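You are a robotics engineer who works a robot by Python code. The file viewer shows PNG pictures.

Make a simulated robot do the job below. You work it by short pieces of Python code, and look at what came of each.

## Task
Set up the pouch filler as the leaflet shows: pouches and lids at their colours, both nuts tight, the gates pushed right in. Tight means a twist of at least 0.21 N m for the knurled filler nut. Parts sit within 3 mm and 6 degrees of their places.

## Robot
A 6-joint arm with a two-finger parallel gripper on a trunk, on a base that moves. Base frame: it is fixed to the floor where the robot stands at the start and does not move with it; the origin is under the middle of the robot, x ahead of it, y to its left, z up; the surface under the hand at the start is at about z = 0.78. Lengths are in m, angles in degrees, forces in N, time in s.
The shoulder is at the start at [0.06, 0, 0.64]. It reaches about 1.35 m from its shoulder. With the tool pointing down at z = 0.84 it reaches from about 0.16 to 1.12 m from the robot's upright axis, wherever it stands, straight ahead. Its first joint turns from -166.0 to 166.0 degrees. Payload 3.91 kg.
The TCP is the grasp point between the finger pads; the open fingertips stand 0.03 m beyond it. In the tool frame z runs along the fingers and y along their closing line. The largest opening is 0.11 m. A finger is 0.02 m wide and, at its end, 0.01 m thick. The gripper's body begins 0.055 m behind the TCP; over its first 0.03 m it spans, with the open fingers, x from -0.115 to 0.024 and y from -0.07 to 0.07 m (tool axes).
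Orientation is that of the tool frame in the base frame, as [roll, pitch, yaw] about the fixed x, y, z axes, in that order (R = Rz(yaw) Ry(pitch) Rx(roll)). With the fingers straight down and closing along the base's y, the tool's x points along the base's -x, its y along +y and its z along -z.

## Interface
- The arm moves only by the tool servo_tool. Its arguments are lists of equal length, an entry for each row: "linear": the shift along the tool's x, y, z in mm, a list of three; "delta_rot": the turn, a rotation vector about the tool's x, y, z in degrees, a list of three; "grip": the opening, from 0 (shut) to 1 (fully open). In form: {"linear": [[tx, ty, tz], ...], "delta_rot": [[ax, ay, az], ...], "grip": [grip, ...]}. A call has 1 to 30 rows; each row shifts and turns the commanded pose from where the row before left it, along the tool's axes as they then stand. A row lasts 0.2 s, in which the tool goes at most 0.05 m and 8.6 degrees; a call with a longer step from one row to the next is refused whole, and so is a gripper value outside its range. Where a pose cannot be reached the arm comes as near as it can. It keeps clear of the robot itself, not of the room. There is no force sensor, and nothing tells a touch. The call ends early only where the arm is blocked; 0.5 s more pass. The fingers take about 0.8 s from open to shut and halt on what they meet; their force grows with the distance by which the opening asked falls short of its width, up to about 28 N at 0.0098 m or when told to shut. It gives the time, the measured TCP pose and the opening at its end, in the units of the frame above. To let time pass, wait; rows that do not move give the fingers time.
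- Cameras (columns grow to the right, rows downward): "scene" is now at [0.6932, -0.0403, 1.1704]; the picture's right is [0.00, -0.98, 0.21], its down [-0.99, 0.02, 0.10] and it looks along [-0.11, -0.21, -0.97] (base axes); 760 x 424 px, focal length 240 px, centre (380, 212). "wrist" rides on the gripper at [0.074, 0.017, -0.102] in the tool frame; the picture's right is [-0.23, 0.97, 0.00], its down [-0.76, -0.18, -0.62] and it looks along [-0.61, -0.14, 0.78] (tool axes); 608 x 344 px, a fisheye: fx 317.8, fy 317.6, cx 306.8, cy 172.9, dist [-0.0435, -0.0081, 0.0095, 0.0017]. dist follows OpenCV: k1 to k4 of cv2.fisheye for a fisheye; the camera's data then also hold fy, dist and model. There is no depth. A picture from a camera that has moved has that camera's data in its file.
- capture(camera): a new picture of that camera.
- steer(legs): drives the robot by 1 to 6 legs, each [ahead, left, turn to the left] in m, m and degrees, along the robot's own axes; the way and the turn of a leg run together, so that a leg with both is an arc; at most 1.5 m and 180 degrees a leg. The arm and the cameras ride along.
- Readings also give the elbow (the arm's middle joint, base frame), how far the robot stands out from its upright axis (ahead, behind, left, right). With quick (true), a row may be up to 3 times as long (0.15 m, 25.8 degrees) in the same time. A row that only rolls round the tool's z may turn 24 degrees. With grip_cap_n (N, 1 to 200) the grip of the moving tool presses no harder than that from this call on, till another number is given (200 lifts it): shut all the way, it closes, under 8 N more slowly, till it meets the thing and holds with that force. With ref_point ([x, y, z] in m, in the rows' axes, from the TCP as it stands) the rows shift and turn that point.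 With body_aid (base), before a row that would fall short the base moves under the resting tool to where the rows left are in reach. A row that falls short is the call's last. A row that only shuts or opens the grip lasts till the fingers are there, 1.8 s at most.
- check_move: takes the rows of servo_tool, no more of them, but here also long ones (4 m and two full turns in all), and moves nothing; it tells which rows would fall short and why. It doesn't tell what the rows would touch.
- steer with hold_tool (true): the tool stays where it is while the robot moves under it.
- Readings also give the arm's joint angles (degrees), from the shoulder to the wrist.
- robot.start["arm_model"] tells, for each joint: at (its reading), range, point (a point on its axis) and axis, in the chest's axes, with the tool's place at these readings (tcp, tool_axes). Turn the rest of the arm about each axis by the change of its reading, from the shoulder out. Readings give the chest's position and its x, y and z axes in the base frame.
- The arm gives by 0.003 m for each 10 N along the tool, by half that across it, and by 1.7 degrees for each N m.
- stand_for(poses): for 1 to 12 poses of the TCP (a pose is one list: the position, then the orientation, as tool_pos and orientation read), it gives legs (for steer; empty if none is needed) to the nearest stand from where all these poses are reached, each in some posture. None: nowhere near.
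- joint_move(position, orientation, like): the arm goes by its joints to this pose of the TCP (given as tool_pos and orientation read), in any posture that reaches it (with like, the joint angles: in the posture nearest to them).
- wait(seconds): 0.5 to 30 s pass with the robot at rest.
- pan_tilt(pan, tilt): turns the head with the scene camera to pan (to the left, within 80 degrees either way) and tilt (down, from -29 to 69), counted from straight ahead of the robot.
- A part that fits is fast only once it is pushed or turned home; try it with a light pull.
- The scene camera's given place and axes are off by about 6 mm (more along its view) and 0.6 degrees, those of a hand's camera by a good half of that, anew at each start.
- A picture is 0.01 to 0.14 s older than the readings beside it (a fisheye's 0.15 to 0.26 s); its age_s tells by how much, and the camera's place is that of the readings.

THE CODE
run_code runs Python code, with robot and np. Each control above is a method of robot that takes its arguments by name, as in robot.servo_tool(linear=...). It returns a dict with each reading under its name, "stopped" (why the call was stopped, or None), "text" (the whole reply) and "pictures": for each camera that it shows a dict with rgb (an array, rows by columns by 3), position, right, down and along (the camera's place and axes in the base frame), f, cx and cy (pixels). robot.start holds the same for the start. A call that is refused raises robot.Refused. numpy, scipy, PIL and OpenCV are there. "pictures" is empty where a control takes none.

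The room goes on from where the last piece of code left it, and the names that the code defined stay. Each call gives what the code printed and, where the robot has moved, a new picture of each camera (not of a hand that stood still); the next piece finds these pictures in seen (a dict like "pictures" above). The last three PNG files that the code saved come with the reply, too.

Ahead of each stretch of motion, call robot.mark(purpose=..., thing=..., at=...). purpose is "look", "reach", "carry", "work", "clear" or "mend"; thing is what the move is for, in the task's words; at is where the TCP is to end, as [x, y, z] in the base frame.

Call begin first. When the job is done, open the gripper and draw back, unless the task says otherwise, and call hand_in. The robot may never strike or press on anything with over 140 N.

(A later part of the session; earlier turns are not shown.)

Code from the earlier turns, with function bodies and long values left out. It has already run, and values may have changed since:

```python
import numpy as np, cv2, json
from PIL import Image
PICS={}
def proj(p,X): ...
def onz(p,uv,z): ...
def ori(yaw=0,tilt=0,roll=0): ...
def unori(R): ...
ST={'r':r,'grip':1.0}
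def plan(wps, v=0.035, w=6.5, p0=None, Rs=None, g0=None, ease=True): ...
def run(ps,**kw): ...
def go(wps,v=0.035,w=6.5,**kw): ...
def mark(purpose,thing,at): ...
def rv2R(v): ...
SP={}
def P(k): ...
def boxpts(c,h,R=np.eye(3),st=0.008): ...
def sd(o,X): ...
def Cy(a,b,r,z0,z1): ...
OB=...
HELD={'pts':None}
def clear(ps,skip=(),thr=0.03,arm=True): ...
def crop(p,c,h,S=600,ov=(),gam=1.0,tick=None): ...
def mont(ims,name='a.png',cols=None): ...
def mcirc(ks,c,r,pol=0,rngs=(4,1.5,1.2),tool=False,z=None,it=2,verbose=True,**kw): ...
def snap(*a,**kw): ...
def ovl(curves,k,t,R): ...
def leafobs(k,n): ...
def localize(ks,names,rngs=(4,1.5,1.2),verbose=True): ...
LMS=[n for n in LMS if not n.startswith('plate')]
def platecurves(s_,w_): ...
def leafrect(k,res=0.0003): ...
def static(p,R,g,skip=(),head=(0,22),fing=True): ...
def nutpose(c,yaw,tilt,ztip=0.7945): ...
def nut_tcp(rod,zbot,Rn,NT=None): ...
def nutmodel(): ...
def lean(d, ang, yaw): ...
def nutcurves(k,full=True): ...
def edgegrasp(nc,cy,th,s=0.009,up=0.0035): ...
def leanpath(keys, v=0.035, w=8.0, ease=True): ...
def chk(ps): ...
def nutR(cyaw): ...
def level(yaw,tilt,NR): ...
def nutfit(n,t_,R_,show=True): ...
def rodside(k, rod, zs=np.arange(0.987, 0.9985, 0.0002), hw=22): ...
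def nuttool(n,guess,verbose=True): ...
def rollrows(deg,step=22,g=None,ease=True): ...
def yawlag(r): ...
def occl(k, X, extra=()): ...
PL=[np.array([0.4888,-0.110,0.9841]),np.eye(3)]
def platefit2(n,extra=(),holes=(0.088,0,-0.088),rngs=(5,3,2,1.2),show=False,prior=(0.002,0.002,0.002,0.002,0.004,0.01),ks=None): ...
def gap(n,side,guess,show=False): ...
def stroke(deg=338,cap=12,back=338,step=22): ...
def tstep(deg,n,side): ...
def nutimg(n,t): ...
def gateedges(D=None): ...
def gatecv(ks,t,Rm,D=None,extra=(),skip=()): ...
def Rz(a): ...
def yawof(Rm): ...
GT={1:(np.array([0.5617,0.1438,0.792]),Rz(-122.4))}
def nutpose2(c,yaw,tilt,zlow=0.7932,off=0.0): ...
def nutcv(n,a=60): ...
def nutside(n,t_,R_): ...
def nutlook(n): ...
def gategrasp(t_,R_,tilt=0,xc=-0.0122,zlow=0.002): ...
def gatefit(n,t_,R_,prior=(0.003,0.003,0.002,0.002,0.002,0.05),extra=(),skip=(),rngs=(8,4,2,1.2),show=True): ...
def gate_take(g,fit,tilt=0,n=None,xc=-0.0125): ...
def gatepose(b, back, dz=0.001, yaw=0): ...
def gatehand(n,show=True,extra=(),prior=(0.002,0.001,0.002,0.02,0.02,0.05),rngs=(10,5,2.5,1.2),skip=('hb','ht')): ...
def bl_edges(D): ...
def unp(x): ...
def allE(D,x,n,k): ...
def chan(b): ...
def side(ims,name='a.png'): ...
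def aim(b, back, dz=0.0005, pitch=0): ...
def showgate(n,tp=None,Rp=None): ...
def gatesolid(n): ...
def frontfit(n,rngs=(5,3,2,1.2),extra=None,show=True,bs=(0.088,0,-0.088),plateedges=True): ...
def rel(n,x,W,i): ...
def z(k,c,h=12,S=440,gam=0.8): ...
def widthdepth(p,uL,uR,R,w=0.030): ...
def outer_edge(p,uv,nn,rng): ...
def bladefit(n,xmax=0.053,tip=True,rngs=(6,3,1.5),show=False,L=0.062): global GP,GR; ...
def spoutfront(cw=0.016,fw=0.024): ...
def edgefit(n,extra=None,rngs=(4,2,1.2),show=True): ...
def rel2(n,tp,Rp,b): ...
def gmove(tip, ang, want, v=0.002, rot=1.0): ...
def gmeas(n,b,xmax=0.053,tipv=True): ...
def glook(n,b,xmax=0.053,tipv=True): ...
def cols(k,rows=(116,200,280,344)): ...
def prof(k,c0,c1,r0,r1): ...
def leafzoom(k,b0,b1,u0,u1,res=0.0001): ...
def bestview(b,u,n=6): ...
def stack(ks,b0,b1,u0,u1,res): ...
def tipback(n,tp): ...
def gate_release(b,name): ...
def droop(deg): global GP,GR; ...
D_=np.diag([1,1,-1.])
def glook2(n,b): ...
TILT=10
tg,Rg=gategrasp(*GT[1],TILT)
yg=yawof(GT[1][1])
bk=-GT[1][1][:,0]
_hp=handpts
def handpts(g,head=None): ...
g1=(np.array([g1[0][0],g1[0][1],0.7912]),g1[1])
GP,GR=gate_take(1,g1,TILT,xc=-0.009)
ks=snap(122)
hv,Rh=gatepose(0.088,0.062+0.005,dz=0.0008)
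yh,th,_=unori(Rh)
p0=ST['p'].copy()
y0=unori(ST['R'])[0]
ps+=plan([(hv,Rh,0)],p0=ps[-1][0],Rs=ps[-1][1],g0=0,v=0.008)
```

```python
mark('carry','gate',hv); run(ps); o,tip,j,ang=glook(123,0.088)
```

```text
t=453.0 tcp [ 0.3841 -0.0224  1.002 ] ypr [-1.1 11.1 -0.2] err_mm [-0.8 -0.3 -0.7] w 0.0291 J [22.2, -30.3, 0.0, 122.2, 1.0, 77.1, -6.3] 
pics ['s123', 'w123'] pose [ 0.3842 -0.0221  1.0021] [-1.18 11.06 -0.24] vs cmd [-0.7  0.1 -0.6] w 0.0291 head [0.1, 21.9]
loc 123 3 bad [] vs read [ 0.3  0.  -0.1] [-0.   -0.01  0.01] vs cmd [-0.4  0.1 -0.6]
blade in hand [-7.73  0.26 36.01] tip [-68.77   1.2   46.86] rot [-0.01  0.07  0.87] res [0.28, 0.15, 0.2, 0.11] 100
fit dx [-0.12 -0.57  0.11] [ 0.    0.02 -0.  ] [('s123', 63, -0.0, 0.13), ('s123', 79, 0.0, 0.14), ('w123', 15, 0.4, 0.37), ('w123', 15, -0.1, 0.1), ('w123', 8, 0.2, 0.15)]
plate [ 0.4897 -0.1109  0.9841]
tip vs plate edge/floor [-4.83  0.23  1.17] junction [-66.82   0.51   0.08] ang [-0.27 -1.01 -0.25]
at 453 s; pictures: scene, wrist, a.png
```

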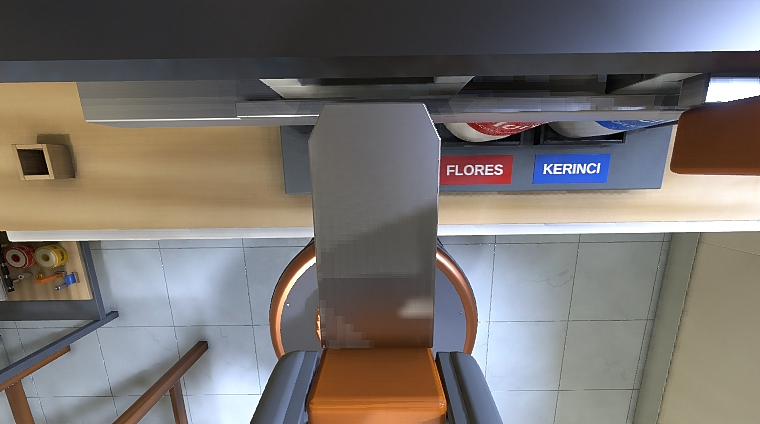

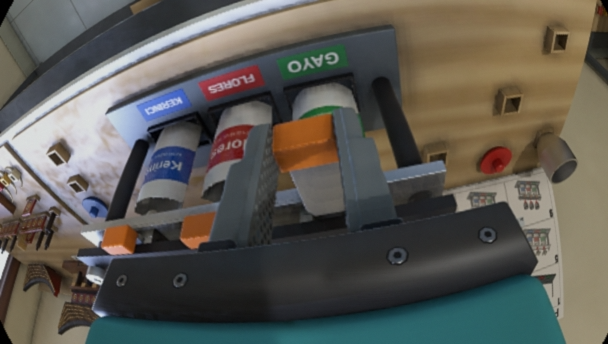

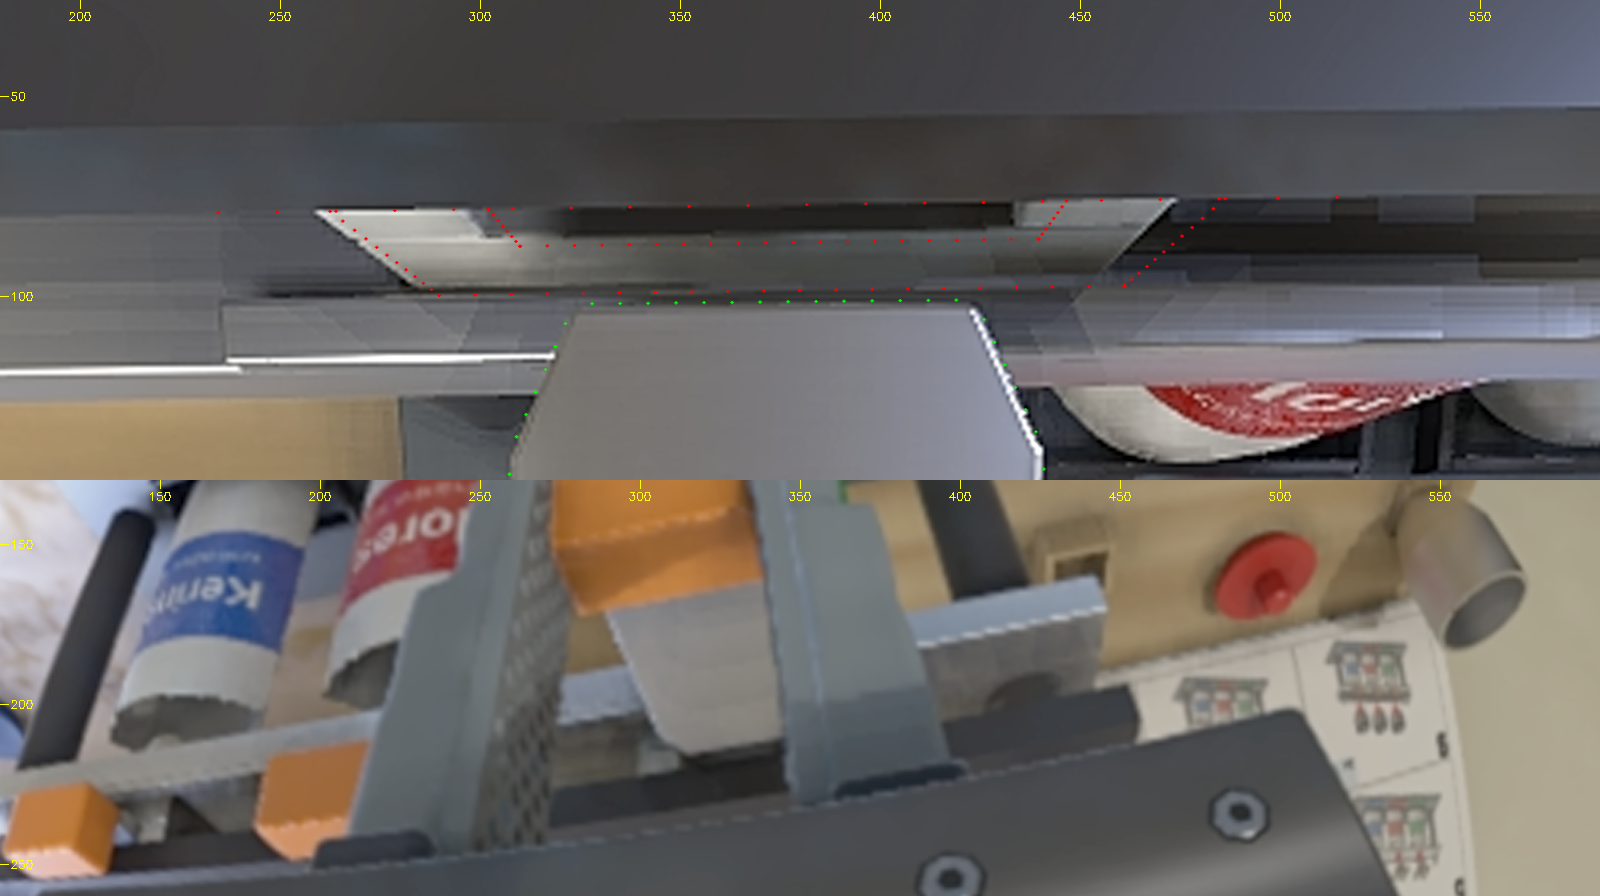

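```python
WM=np.zeros((344,608),np.uint8); cv2.fillPoly(WM,[np.array([(108,257),(200,249),(300,236),(400,220),(510,198),(541,259),(608,300),(608,344),(70,344),(92,310)])],1); WM=cv2.dilate(WM,np.ones((5,5),np.uint8))
def occl(k,X,extra=()):
    pic=PICS[k]; p=P(k); T,R=SP[pic['stop']]; w=pic.get('w',0.11)/2
    so=[('box',T+R@np.array([0,s_*(w+0.005),0.015]),np.array([0.011,0.0065,0.016]),R) for s_ in(1,-1)]+[('box',T+R@np.array([0,s_*(w+0.008),-0.03]),np.array([0.012,0.010,0.032]),R) for s_ in(1,-1)]+list(extra)
    ts=np.linspace(0.03,0.985,120); Y=(p['position']+(X[:,None,:]-p['position'])*ts[None,:,None]).reshape(-1,3); hid=np.zeros(len(X),bool)
    for o in so: hid|=(sd(o,Y).reshape(len(X),-1)<0.0008).any(1)
    uv=proj(p,X); h,w_=pic['rgb'].shape[:2]
    if k[0]=='w': q=np.clip(np.nan_to_num(uv).round().astype(int),0,[w_-1,h-1]); hid|=WM[q[:,1],q[:,0]]>0
    return hid|(uv[:,0]<5)|(uv[:,0]>w_-5)|(uv[:,1]<5)|(uv[:,1]>h-5)|((X-p['position'])@p['along']<0.022)
tp,Rp,cv=edgefit(123); print(tp); o,tip,j,ang=rel2(123,tp,Rp,0.088)
a_=np.hstack([z('s123',c,S=400) for c in[(303,82),(434,80),(309,142),(440,142)]]); b_=np.hstack([z('s123',c,S=400) for c in[(325,104),(424,104),(321,344),(432,344)]])
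Image.fromarray(np.vstack([a_,b_,crop('w123',(300,220),(200,45),1600,[ovl(cv,'w123',tp,Rp)],gam=0.6)])).save('a.png')
```

```text
fit dx [-0.13 -0.6   0.11] [ 0.01  0.01 -0.  ] [('s123', 63, -0.0, 0.13), ('s123', 79, 0.0, 0.14), ('w123', 30, 0.3, 0.31), ('w123', 92, -0.1, 0.17), ('w123', 8, 0.2, 0.17)]
[ 0.48967467 -0.11090101  0.98410836]
tip vs plate edge/floor [-4.83  0.26  1.16] junction [-66.82   0.54   0.08] ang [-0.28 -1.   -0.26]
at 453 s; pictures: a.png
```

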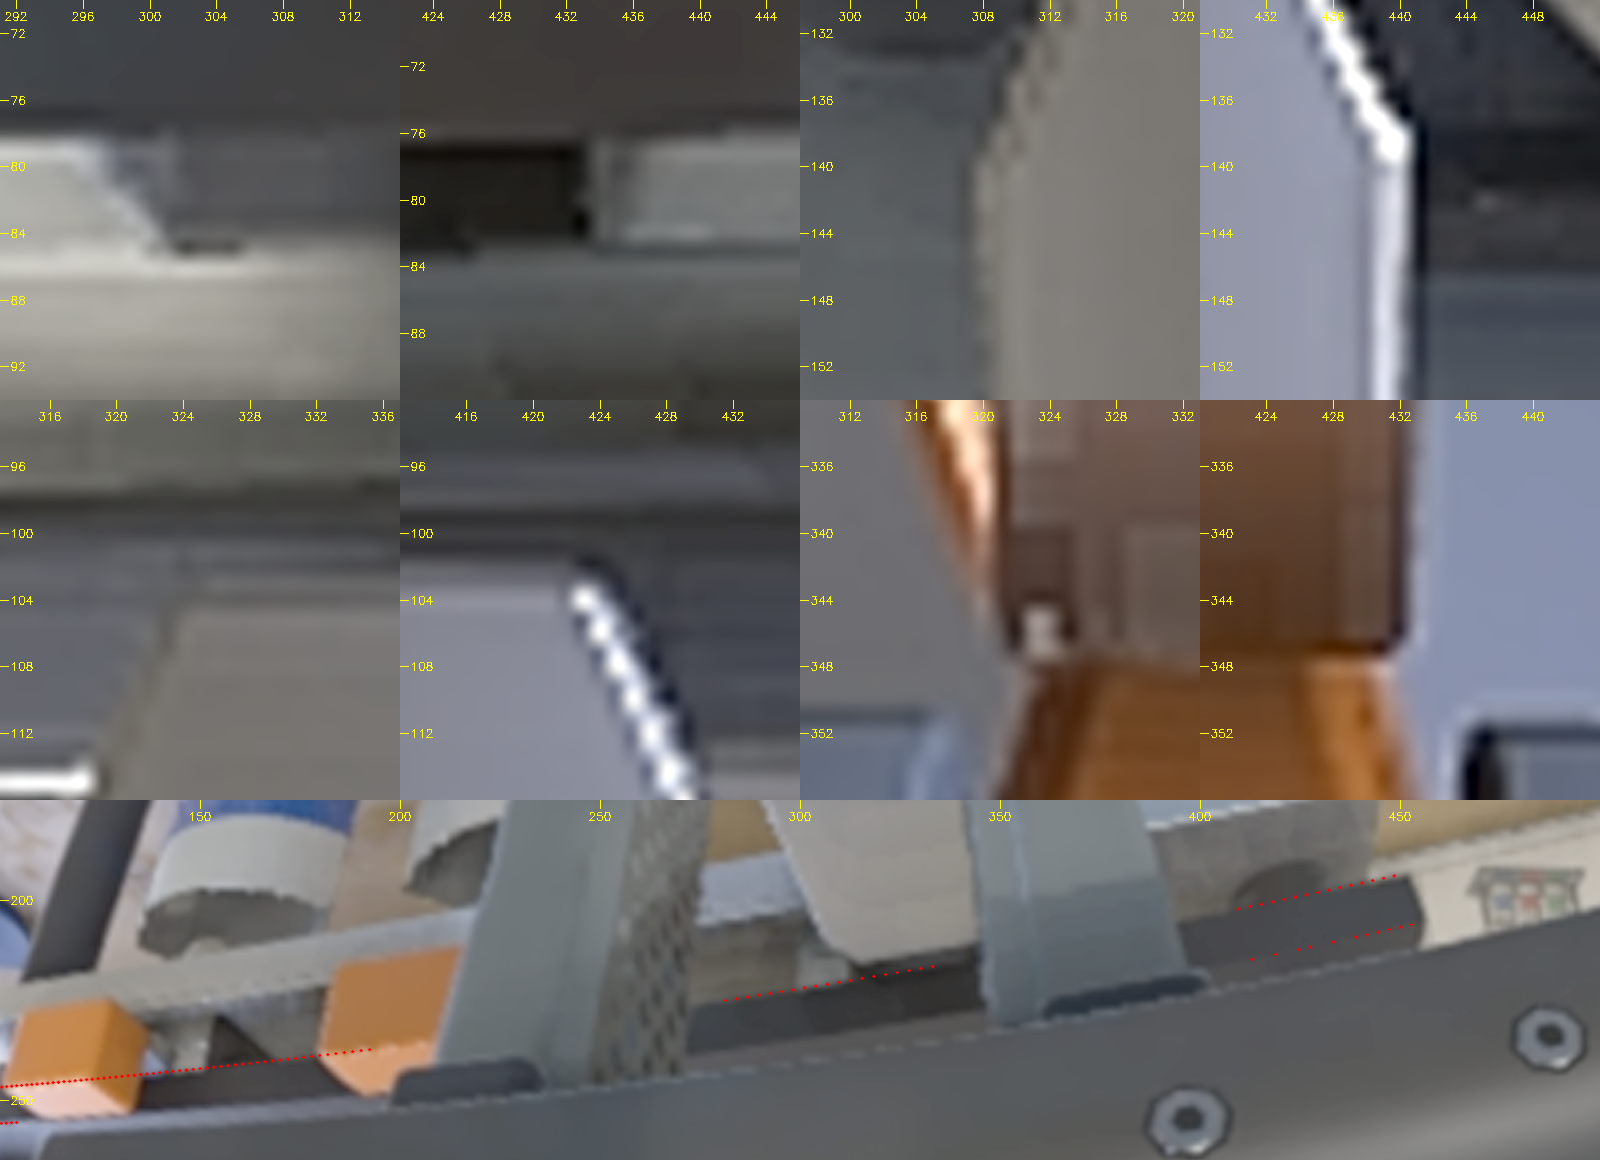

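```python
p=P('s123'); tp,Rp,cv=edgefit(123,extra=gatesolid(123)+[OB['gR'],OB['gM']]); print(tp); o,tip,j,ang=rel2(123,tp,Rp,0.088)
print(widthdepth(p,(307.4,144),(440.7,144),D_),widthdepth(p,(321.3,342),(432.5,342),D_))
print('model',(SP[123][0]+(GP+np.array([[0.0525,0,0.0045],[0.002,0,0.0045]])@GR.T)@SP[123][1].T).round(4))
m=widthdepth(p,(301.6,84),(433.3,82.3),D_,0.0316); print('slot',m,(m-o)*1000)
print('tip',onz(p,(374,102.1),0.9738)-o,'mouth',onz(p,(368,84.5),o[2])-o)
```

```text
fit dx [-0.13 -0.57  0.13] [ 0.01  0.01 -0.  ] [('s123', 63, -0.0, 0.14), ('s123', 79, 0.0, 0.14), ('w123', 30, 0.3, 0.33), ('w123', 66, -0.1, 0.14), ('w123', 8, 0.2, 0.16)]
[ 0.48966829 -0.11086774  0.98412709]
tip vs plate edge/floor [-4.82  0.23  1.15] junction [-6.681e+01  5.000e-01  6.000e-02] ang [-0.28 -1.   -0.26]
[ 0.45194141 -0.02254038  0.97403591] [ 0.40043419 -0.02231562  0.97239522]
model [[ 0.4514 -0.0225  0.9736]
 [ 0.4009 -0.0222  0.9728]]
slot [ 0.46668941 -0.02109633  0.96777558] [ 0.89861757  1.7340923  -0.37354838]
tip [-0.0049346   0.00014415  0.00565087] mouth [0.00047669 0.00159051 0.        ]
at 453 s; pictures: none, as the robot has not moved
```

```python
Q=rv2R(np.radians([0,-0.3,0])); GR=GR@Q; GP=GP+[0,0,0.00003]
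o,tip,j,ang=rel2(123,tp,Rp,0.088)
pa,Ra=gmove(tip,ang,[-0.0012,0.0017,0.0005]); print((pa-ST['p'])*1000)
mark('work','gate',gatepose(0.088,0.0065)[0]); go([(pa,Ra,0)],v=0.002,w=1)
_ef=edgefit
def edgefit(n,extra=None,**kw): return _ef(n,extra=(gatesolid(n) if extra is None else extra)+[OB[g] for g in('gR','gM','gL') if g in OB],**kw)
o,tip,j,ang=glook2(124,0.0897)
```

```text
tip vs plate edge/floor [-4.83  0.23  1.44] junction [-6.681e+01  5.000e-01  4.000e-02] ang [-0.28 -1.3  -0.26]
[4.38350143 0.96384214 0.7858867 ]
t=454.6 tcp [ 0.3865 -0.0205  1.0037] ypr [-0.7  9.6 -0. ] err_mm [-2.8  0.6  0.2] w 0.0291 J [21.9, -29.5, 0.0, 121.5, 1.0, 78.4, -6.4] 
pics ['s124', 'w124'] pose [ 0.3873 -0.0205  1.0034] [-0.76  9.49 -0.1 ] vs cmd [-2.   0.7 -0.1] w 0.0291 head [0.1, 21.9]
loc 124 2 bad [] vs read [ 0.2 -0.3  0. ] [-0.01 -0.01 -0.02] vs cmd [-1.8  0.4 -0.1]
fit dx [-0.41 -0.29  0.09] [ 0.03  0.04 -0.04] [('s124', 61, -0.0, 0.13), ('s124', 80, 0.0, 0.14), ('w124', 33, 0.3, 0.33), ('w124', 65, -0.1, 0.15), ('w124', 8, 0.1, 0.13)]
plate [ 0.4894 -0.1106  0.9841]
tip vs plate edge/floor [-2.47  0.18  0.67] junction [-6.447e+01 -3.000e-02  9.200e-01] ang [-0.14  0.23  0.19]
at 455 s; pictures: scene, wrist, a.png
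```

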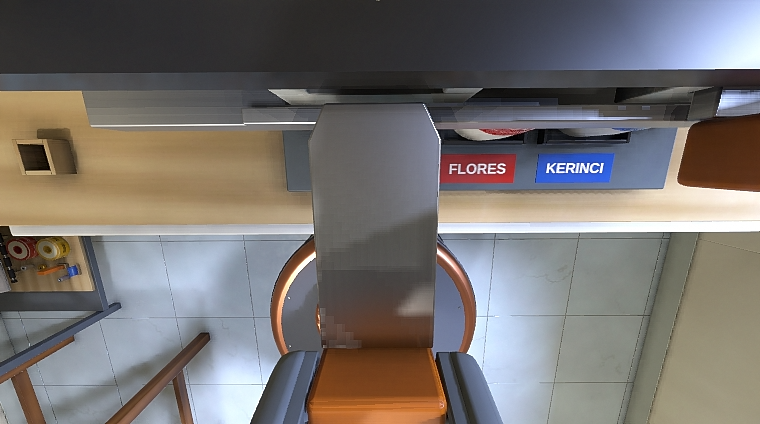

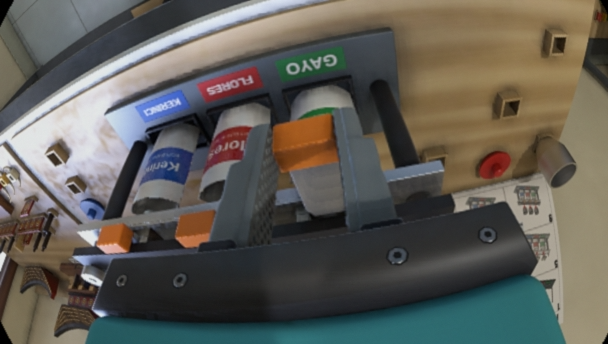

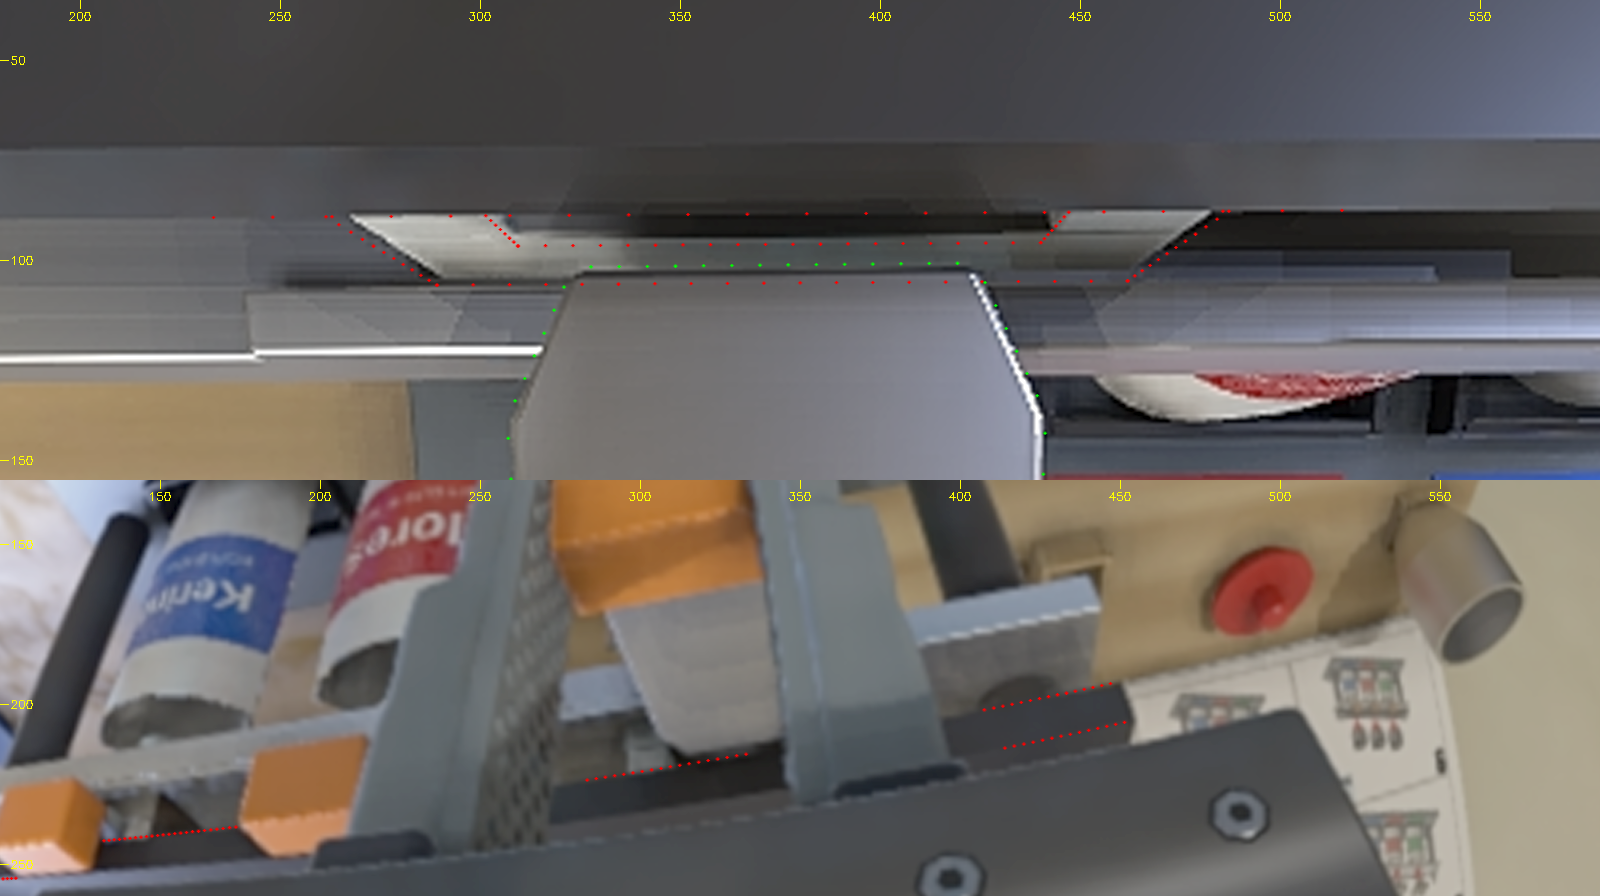

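```python
p0=ST['p'].copy(); go([(p0+[0.0042,0,-0.00025],None,0)],v=0.0015)
o,tip,j,ang=glook2(125,0.0897)
```

```text
t=456.1 tcp [ 0.3927 -0.0209  1.0033] ypr [-0.7  9.5 -0. ] err_mm [-0.8  0.2  0.1] w 0.0291 J [21.8, -29.1, 0.0, 121.3, 0.9, 78.3, -6.3] 
pics ['s125', 'w125'] pose [ 0.3918 -0.0207  1.0031] [-0.77  9.48 -0.09] vs cmd [-1.7  0.5 -0.2] w 0.0291 head [0.1, 21.9]
loc 125 2 bad [] vs read [ 0.1 -0.1 -0.1] [-0.01  0.   -0.01] vs cmd [-1.6  0.4 -0.2]
fit dx [ 0.03  0.23 -0.06] [ 0.02  0.02 -0.03] [('s125', 60, -0.0, 0.13), ('s125', 75, 0.0, 0.16), ('s125', 3, -0.1, 0.12), ('w125', 96, 0.2, 0.28), ('w125', 66, -0.1, 0.16), ('w125', 8, 0.2, 0.2)]
plate [ 0.4898 -0.1101  0.9839]
tip vs plate edge/floor [ 1.43 -0.38  0.43] junction [-60.57  -0.59   0.73] ang [-0.12  0.28  0.19]
at 457 s; pictures: scene, wrist, a.png
```

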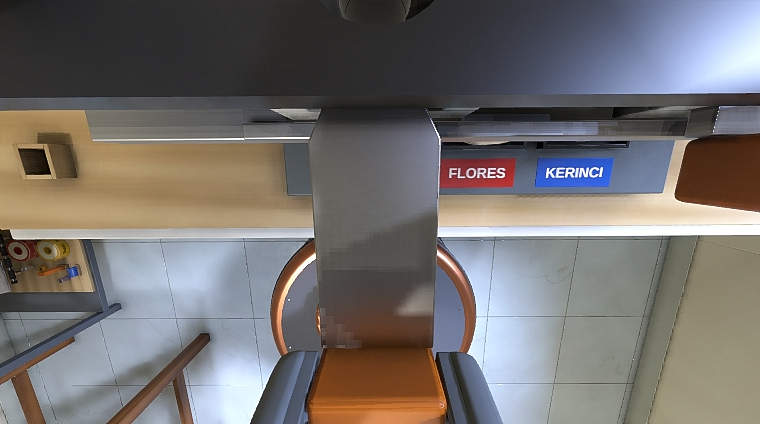

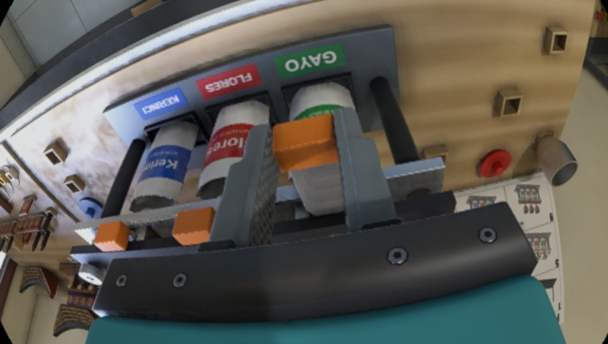

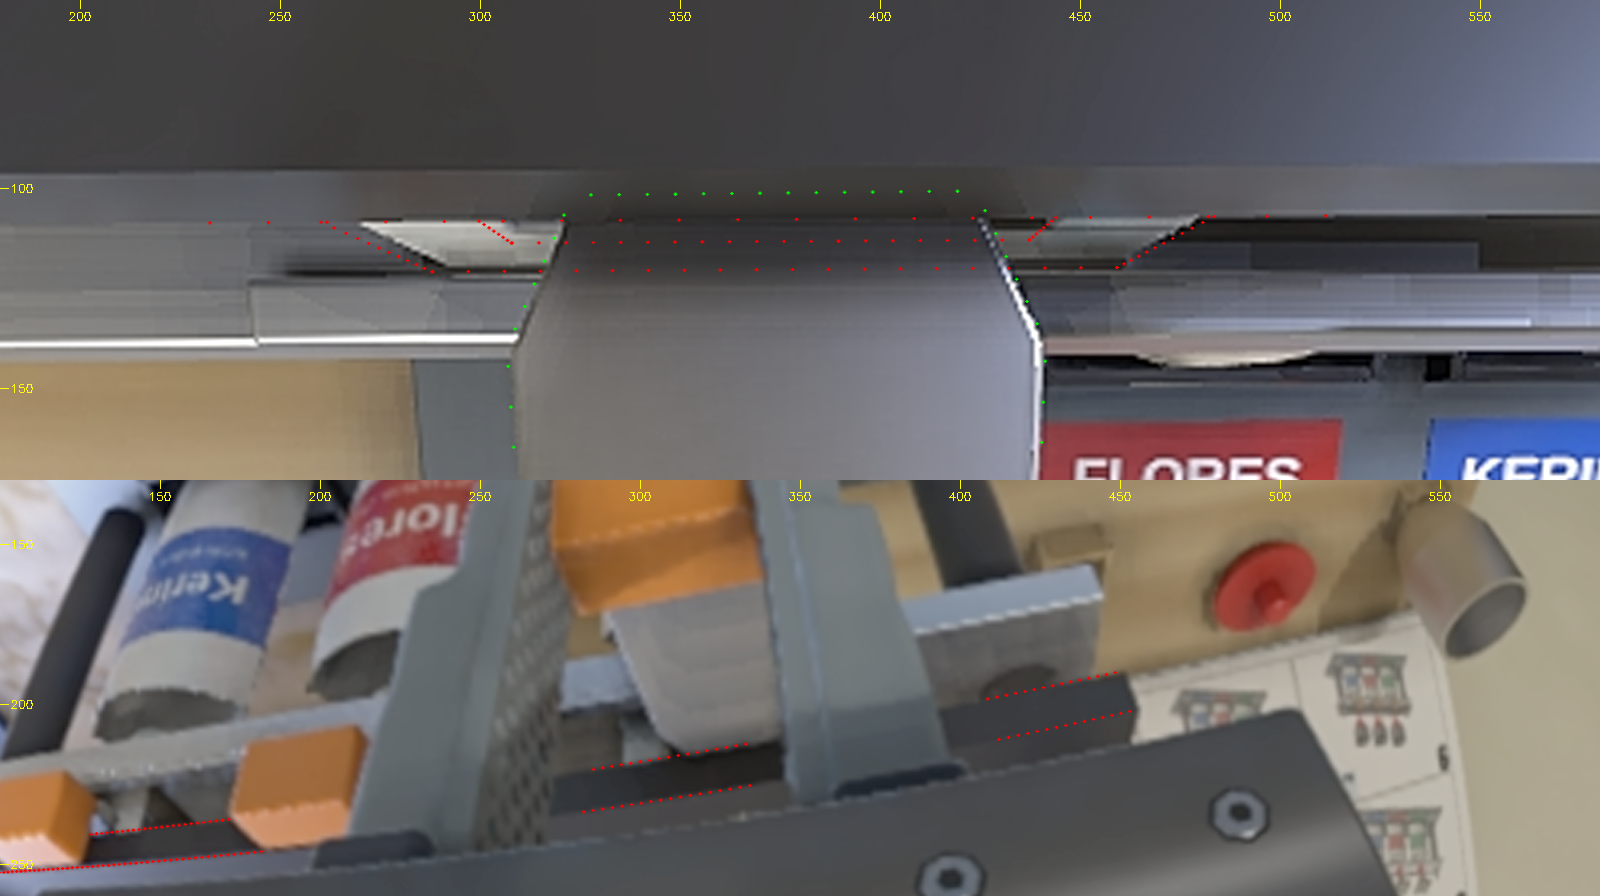

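```python
p0=ST['p'].copy(); go([(p0+[0.003,0,0],None,0)],v=0.002)
ks=snap(126); localize(ks,LMS); tp,Rp,cv=edgefit(126); print(tp); o,tip,j,ang=rel2(126,tp,Rp,0.0893)
if tip[0]>0.0036:
    p0=ST['p'].copy(); go([(p0+[0.025,0,-0.0002],None,0,0.007)])
    ks=snap(127); localize(ks,LMS); tp,Rp,cv=edgefit(127); print(tp); o,tip,j,ang=rel2(127,tp,Rp,0.0893)
```

```text
t=457.6 tcp [ 0.3939 -0.0205  1.0024] ypr [-0.7  9.5 -0. ] err_mm [-2.6  0.7 -0.8] w 0.0291 J [21.6, -28.7, 0.0, 121.1, 0.9, 78.1, -6.1] 
pics ['s126', 'w126'] pose [ 0.3941 -0.0203  1.0028] [-0.77  9.52 -0.08] vs cmd [-2.3  0.8 -0.5] w 0.0291 head [0.1, 21.9]
loc 126 2 bad [] vs read [ 0.2 -0.1  0.2] [ 0.   -0.02 -0.02] vs cmd [-2.1  0.7 -0.3]
fit dx [-0.61  0.1  -0.36] [ 0.03  0.01 -0.05] [('s126', 63, -0.0, 0.11), ('s126', 70, 0.0, 0.15), ('s126', 5, -0.0, 0.18), ('w126', 98, 0.2, 0.3), ('w126', 68, -0.2, 0.22), ('w126', 4, -0.1, 0.11), ('w126', 8, 0.1, 0.15)]
[ 0.48918549 -0.11020494  0.98363858]
tip vs plate edge/floor [4.59 0.5  0.74] junction [-57.41   0.28   1.  ] ang [-0.11  0.23  0.2 ]
t=459.4 tcp [ 0.421  -0.0212  1.0024] ypr [-0.8  9.5 -0.1] err_mm [-0.5 -0.  -0.6] w 0.0291 J [21.1, -26.1, 0.0, 119.6, 0.7, 77.0, -5.4] 
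pics ['s127', 'w127'] pose [ 0.4206 -0.0204  1.0026] [-0.86  9.53 -0.17] vs cmd [-0.9  0.8 -0.4] w 0.0291 head [0.1, 21.9]
loc 127 2 bad [] vs read [-0.   0.1 -0. ] [0.   0.   0.01] vs cmd [-0.9  0.8 -0.4]
fit dx [-0.09  0.36 -0.03] [ 0.02 -0.06 -0.02] [('s127', 74, 0.0, 0.12), ('s127', 14, 0.2, 0.28), ('w127', 107, 0.2, 0.25), ('w127', 68, -0.1, 0.17), ('w127', 11, -0.2, 0.18), ('w127', 12, -0.3, 0.26), ('w127', 10, -0.2, 0.24), ('w127', 21, -0.3, 0.27), ('w127', 14, 0.1, 0.15), ('w127', 7, 0.2, 0.24)]
[ 0.48970512 -0.10994221  0.98396808]
tip vs plate edge/floor [30.28  0.27  0.06] junction [-31.72   0.18   0.39] ang [-0.19  0.3   0.09]
at 460 s; pictures: scene, wrist
```

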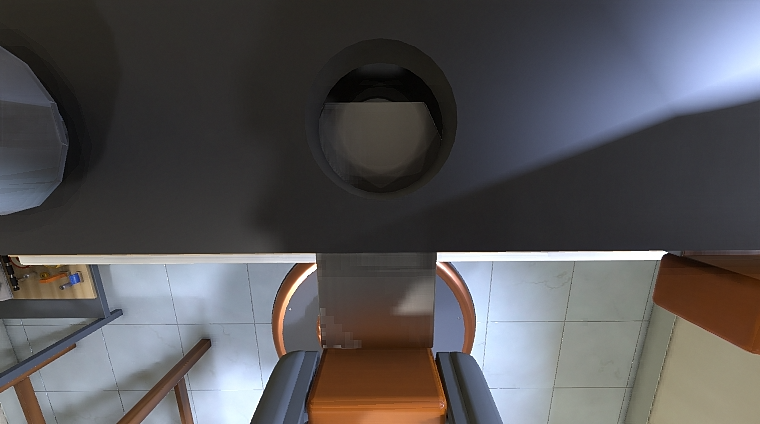

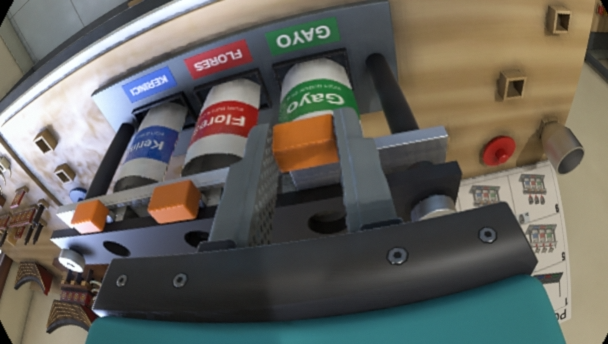

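```python
p0=ST['p'].copy(); go([(p0+[0.0248,0,0.0001],None,0,0.007)])
ks=snap(128); localize(ks,LMS); tp,Rp,cv=edgefit(128); print(tp); o,tip,j,ang=rel2(128,tp,Rp,0.0893); tipback(128,tp)
HOP={'hopL':np.array([0.646,0.320,0.871]),'hopR':np.array([0.7739,-0.4904,0.871]),'hop2':np.array([0.886,-0.431,0.871])}
for h,c in HOP.items():
    out=[]
    for k in PICS:
        p=P(k); pts=np.array([c+[0.03*np.cos(a),0.03*np.sin(a),0] for a in(0,1.57,3.14,4.71)]+[c-[0,0,0.07]])
        if k[0]=='s' and not occl(k,pts).any(): out.append((round(float(np.linalg.norm(p['position']-c)),2),k))
    print(h,sorted(out)[:14])
```

```text
t=461.2 tcp [ 0.4456 -0.0221  1.0031] ypr [-0.7  9.5 -0. ] err_mm [-0.7 -0.9 -0. ] w 0.0291 J [20.8, -23.6, 0.0, 118.0, 0.8, 76.0, -5.2] 
pics ['s128', 'w128'] pose [ 0.4456 -0.0212  1.0025] [-0.75  9.49 -0.1 ] vs cmd [-0.7 -0.  -0.7] w 0.0291 head [0.1, 21.9]
loc 128 3 bad [] vs read [0.  0.1 0. ] [ 0. -0.  0.] vs cmd [-0.7  0.  -0.7]
fit dx [-0.01  0.13 -0.05] [ 0.05 -0.04 -0.01] [('s128', 78, 0.0, 0.12), ('s128', 47, -0.1, 0.11), ('s128', 26, 0.5, 0.55), ('w128', 118, 0.2, 0.22), ('w128', 73, -0.1, 0.21), ('w128', 67, -0.0, 0.16), ('w128', 19, -0.2, 0.18), ('w128', 22, -0.3, 0.26), ('w128', 30, -0.3, 0.34), ('w128', 13, 0.1, 0.06), ('w128', 7, 0.3, 0.28)]
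[ 0.48978926 -0.11017161  0.98394946]
tip vs plate edge/floor [55.21 -0.1  -0.15] junction [-6.79 -0.31  0.2 ] ang [-0.15  0.32  0.19]
edges [(64.94, 5, 38.63), (73.81, 3, 36.92), (99.03, -9, 31.91), (101.88, 24, 31.33), (104.48, -5, 30.8), (105.66, -7, 30.56), (112.62, -14, 29.13)]
hopL [(0.32, 's4'), (0.34, 's0'), (0.36, 's59'), (0.36, 's60'), (0.36, 's61'), (0.37, 's58'), (0.38, 's64'), (0.38, 's72'), (0.39, 's79'), (0.39, 's80')]
hopR [(0.41, 's15'), (0.41, 's16'), (0.41, 's17'), (0.41, 's18'), (0.44, 's102'), (0.44, 's19'), (0.45, 's6'), (0.47, 's13'), (0.47, 's14'), (0.48, 's12'), (0.67, 's2'), (0.68, 's5'), (0.68, 's64'), (0.68, 's68')]
hop2 [(0.2, 's8'), (0.2, 's9'), (0.44, 's6'), (0.47, 's15'), (0.47, 's16'), (0.49, 's19'), (0.64, 's2'), (0.65, 's5'), (0.67, 's0'), (0.68, 's69'), (0.68, 's70'), (0.68, 's71'), (0.69, 's68'), (0.71, 's64')]
at 462 s; pictures: scene, wrist
```

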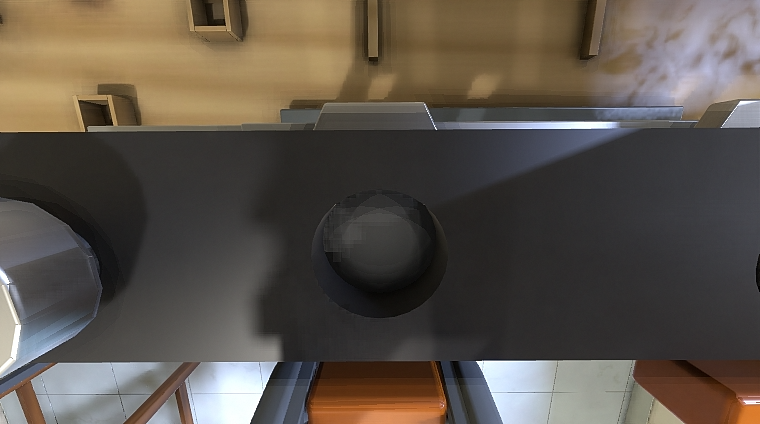

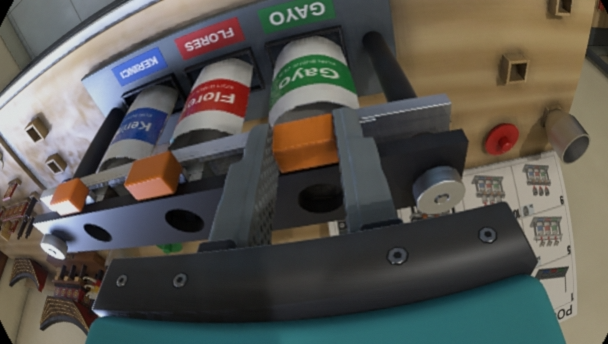

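```python
def hcrop(k,c,S=600,ov=()):
    p=P(k); cc=c-[0,0,0.035]; h=int(np.abs(proj(p,np.array([c+[dx,dy,dz] for dx in(-.033,.033) for dy in(-.033,.033) for dz in(0,-0.079)]))-proj(p,cc)).max()*0.95); return crop(k,cc,h,S,ov,gam=0.8)
mont([hcrop(k,HOP['hopL']) for k in('s61','s64','s79')]+[hcrop('s8',HOP['hop2']),hcrop('s15',HOP['hopR']),hcrop('s6',HOP['hopR'])],'a.png',3)
```

```text
at 462 s; pictures: a.png
```

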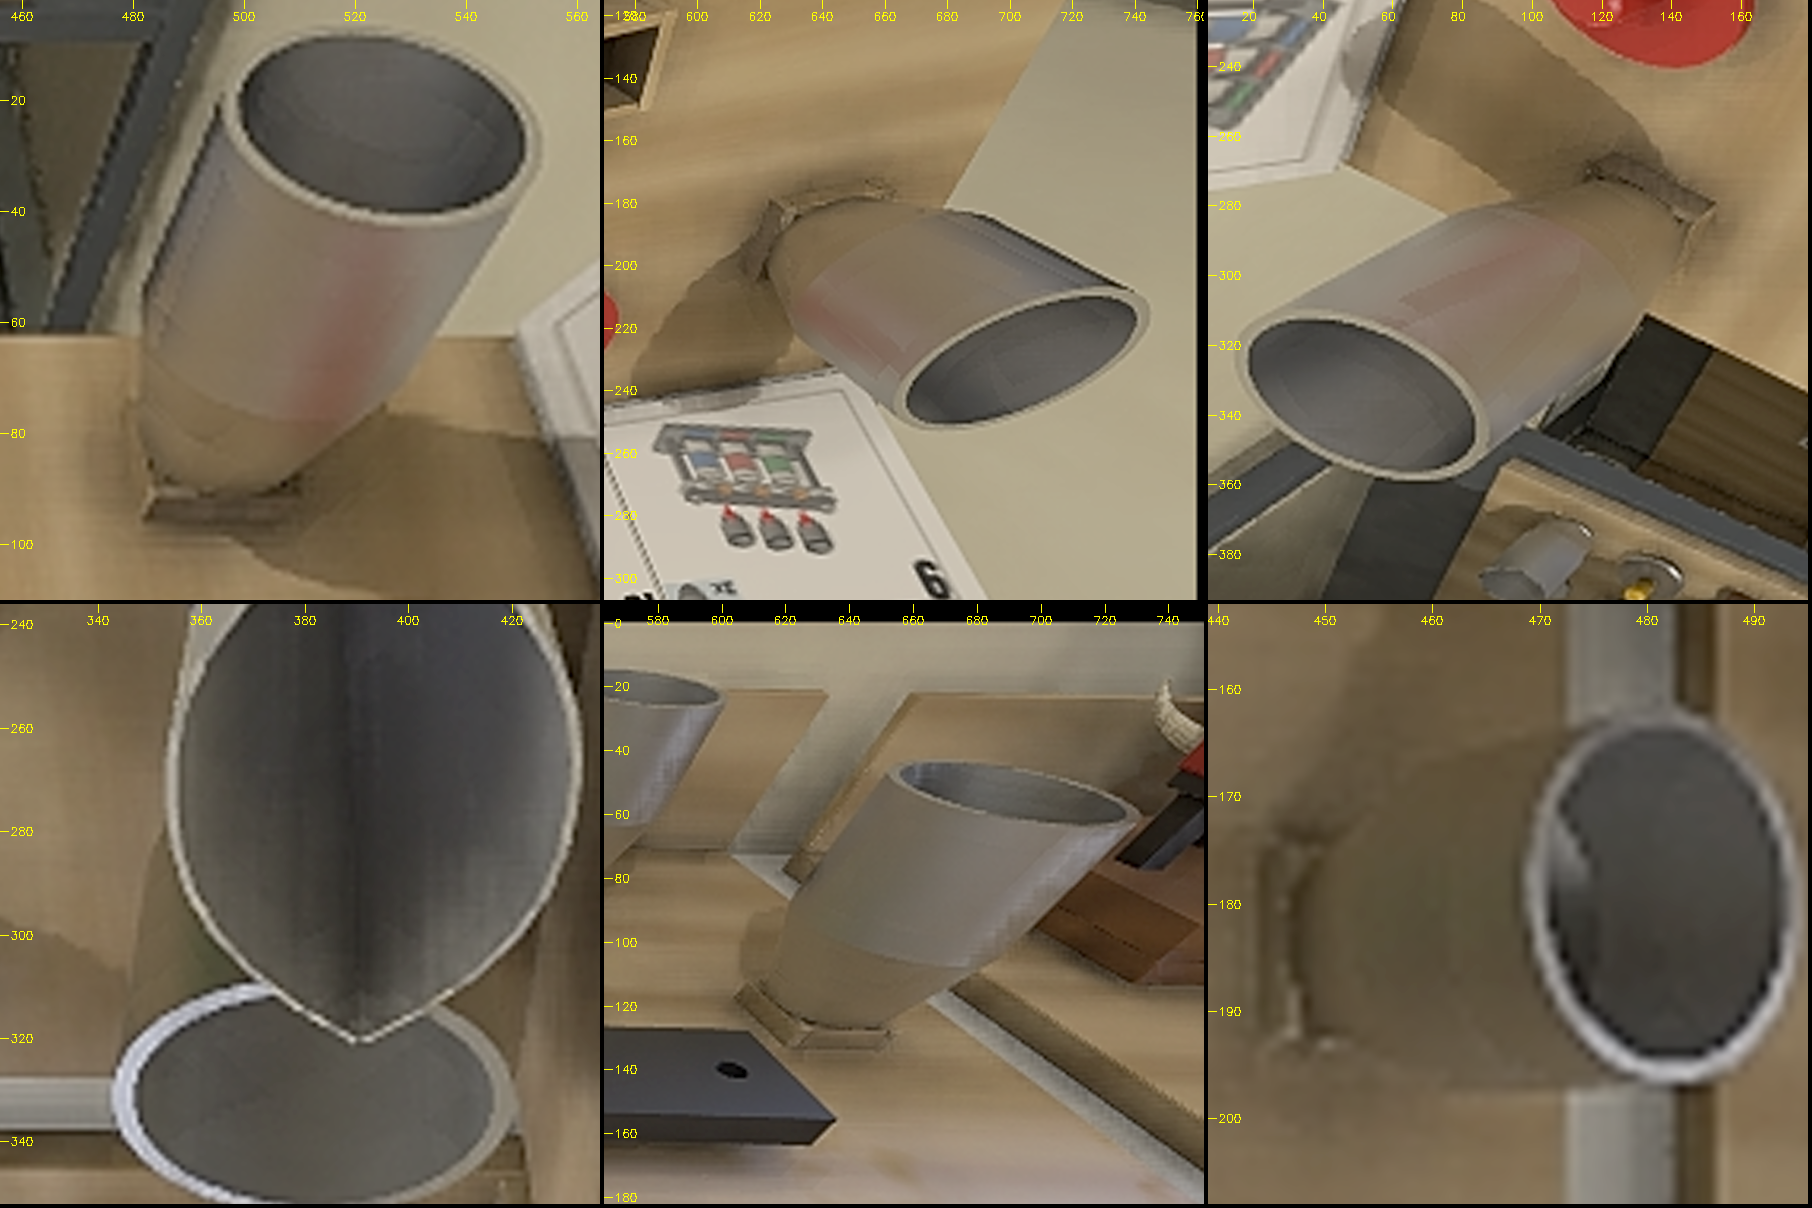

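```python
HOP['hopL']=mcirc(['s61','s64','s72','s79','s80','s4','s0'],HOP['hopL'],0.0272,pol=1,rngs=(6,2,1.2),it=3)
HOP['hopR']=mcirc(['s15','s102','s6','s68','s19'],HOP['hopR'],0.0272,pol=1,rngs=(6,2,1.2),it=3)
HOP['hop2']=mcirc(['s6','s15','s19','s68','s70'],HOP['hop2'],0.0272,pol=1,rngs=(6,2,1.2),it=3)
def profile(k,c,z0=0.788,z1=0.88,res=0.00015):
    p=P(k); d=c-p['position']; d[2]=0; d/=np.linalg.norm(d); lat=np.array([-d[1],d[0],0]); us=np.arange(0.04,-0.04,-res); zs=np.arange(z1,z0,-res)
    X=np.array([c[0],c[1],0])+us[None,:,None]*lat+zs[:,None,None]*np.array([0,0,1.]); uv=proj(p,X).astype(np.float32); im=np.ascontiguousarray(cv2.remap(p['rgb'],uv[...,0],uv[...,1],cv2.INTER_CUBIC))
    for zz in np.arange(np.ceil(z0*100)/100,z1,0.01): y=int((z1-zz)/res); cv2.line(im,(0,y),(25,y),(255,255,0),1); cv2.putText(im,'%.2f'%zz,(26,y+4),0,0.4,(255,255,0),1)
    for u in np.arange(-0.03,0.031,0.01): x=int((0.04-u)/res); cv2.line(im,(x,0),(x,im.shape[0]),(255,0,0),1)
    return im
side([profile('s15',HOP['hopR']),profile('w67',HOP['hopL']),profile('w65',HOP['hopL'])])
```

```text
[0.6452 0.3215 0.8698] [[0.2, -0.1], [-0.2, -0.1], [0.0, -0.0], [0.3, 0.0], [-0.0, 0.4], [0.1, -0.1], [0.1, -0.1]] [('s61', np.float64(26.82), 0.08), ('s64', np.float64(26.94), 0.09), ('s72', np.float64(26.91), 0.11), ('s79', np.float64(26.89), 0.1), ('s80', np.float64(26.85), 0.05), ('s4', np.float64(26.86), 0.07), ('s0', np.float64(26.88), 0.07)]
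[ 0.7706 -0.49    0.8702] [[0.8, 0.3], [0.0, -0.3], [-0.1, 0.8], [1.5, 0.3], [0.2, 0.6]] [('s15', np.float64(26.72), 0.11), ('s102', np.float64(26.71), 0.09), ('s6', np.float64(26.58), 0.08), ('s68', np.float64(23.11), 0.25), ('s19', np.float64(26.76), 0.08)]
[ 0.8878 -0.4346  0.8702] [[0.0, 0.0], [0.0, -0.0], [-0.1, 0.1], [0.0, -0.1], [0.0, 0.1]] [('s6', np.float64(26.73), 0.06), ('s15', np.float64(26.82), 0.11), ('s19', np.float64(26.85), 0.13), ('s68', np.float64(26.75), 0.21), ('s70', np.float64(26.64), 0.14)]
at 462 s; pictures: a.png
```

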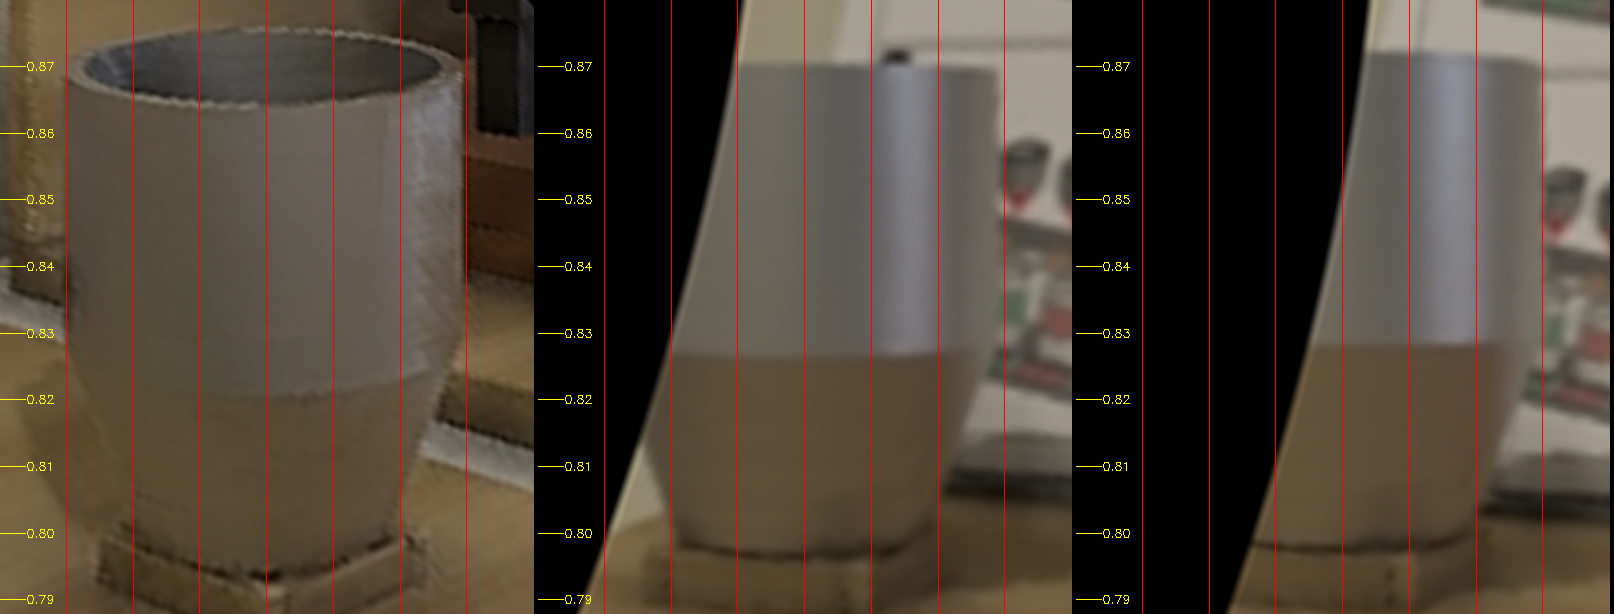

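```python
HOP['hopR']=mcirc(['s15','s102','s6','s19'],HOP['hopR'],0.0268,pol=1,rngs=(3,2,1.2),it=2)
for h,c in HOP.items(): OB[h]=Cy(c[0],c[1],0.03,0.79,0.870)
gate_release(0.0893,'gL'); TILT=0
p0=ST['p'].copy(); tg=np.array([*HOP['hopL'][:2],0.880]); Rg=ori(0)
ps=leanpath([(p0,180,9.5,-0.7,0.40),(p0+[-0.002,0.002,0.05],180,8,-0.7,0.45),(np.array([0.53,0.14,1.05]),180,4,0,0.65),(tg+[-0.015,-0.015,0.10],180,0,0,0.72),(tg+[0,0,0.032],180,0,0,0.72)])
clear(ps+plan([(tg,Rg,0.72)],p0=ps[-1][0],Rs=Rg,g0=0.72))
mark('reach','hopper',tg); run(ps); ks=snap(129); localize(ks,LMS)
c=mcirc(ks,HOP['hopL'],0.0269,pol=1)
```

```text
[ 0.772  -0.4907  0.8699] [[0.1, 0.1], [-0.2, 0.2], [0.0, 0.0], [-0.2, 0.1]] [('s15', np.float64(26.83), 0.1), ('s102', np.float64(26.78), 0.09), ('s6', np.float64(26.61), 0.08), ('s19', np.float64(26.84), 0.08)]
t=462.3 tcp [ 0.4452 -0.0227  1.0018] ypr [-0.7  9.5 -0. ] err_mm [-1.1 -1.5 -1.3] w 0.0441 J [20.9, -23.6, 0.0, 118.0, 0.8, 76.1, -5.4] 
rows 17 endq [-13.   8. 101.   0.  71.  27.] fing-plate 4@0; fing-gL 8@0; fing-hopL 10@16; fing-sp1 11@0; fing-gLb 13@0; fing-nutL 21@5; fing-rodL 21@5; fing-rail 22@0
t=466.4 tcp [0.6441 0.3222 0.9101] ypr [ 0.1  0.1 -0.2] err_mm [-1.1  0.7 -1.9] w 0.0793 J [-12.8, 7.0, 0.0, 98.8, -0.4, 74.1, 27.7] 
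pics ['s129', 'w129'] pose [0.6446 0.3223 0.9107] [ 0.07  0.11 -0.3 ] vs cmd [-0.6  0.8 -1.3] w 0.0793 head [0.1, 21.9]
loc 129 5 bad [] vs read [-0.2 -0.3  0.1] [-0.01  0.   -0.01] vs cmd [-0.8  0.4 -1.2]
[0.6453 0.3216 0.8701] [[0.0, 0.0], [0.0, -0.0]] [('s129', np.float64(26.86), 0.1), ('w129', np.float64(26.82), 0.08)]
at 467 s; pictures: scene, wrist
```

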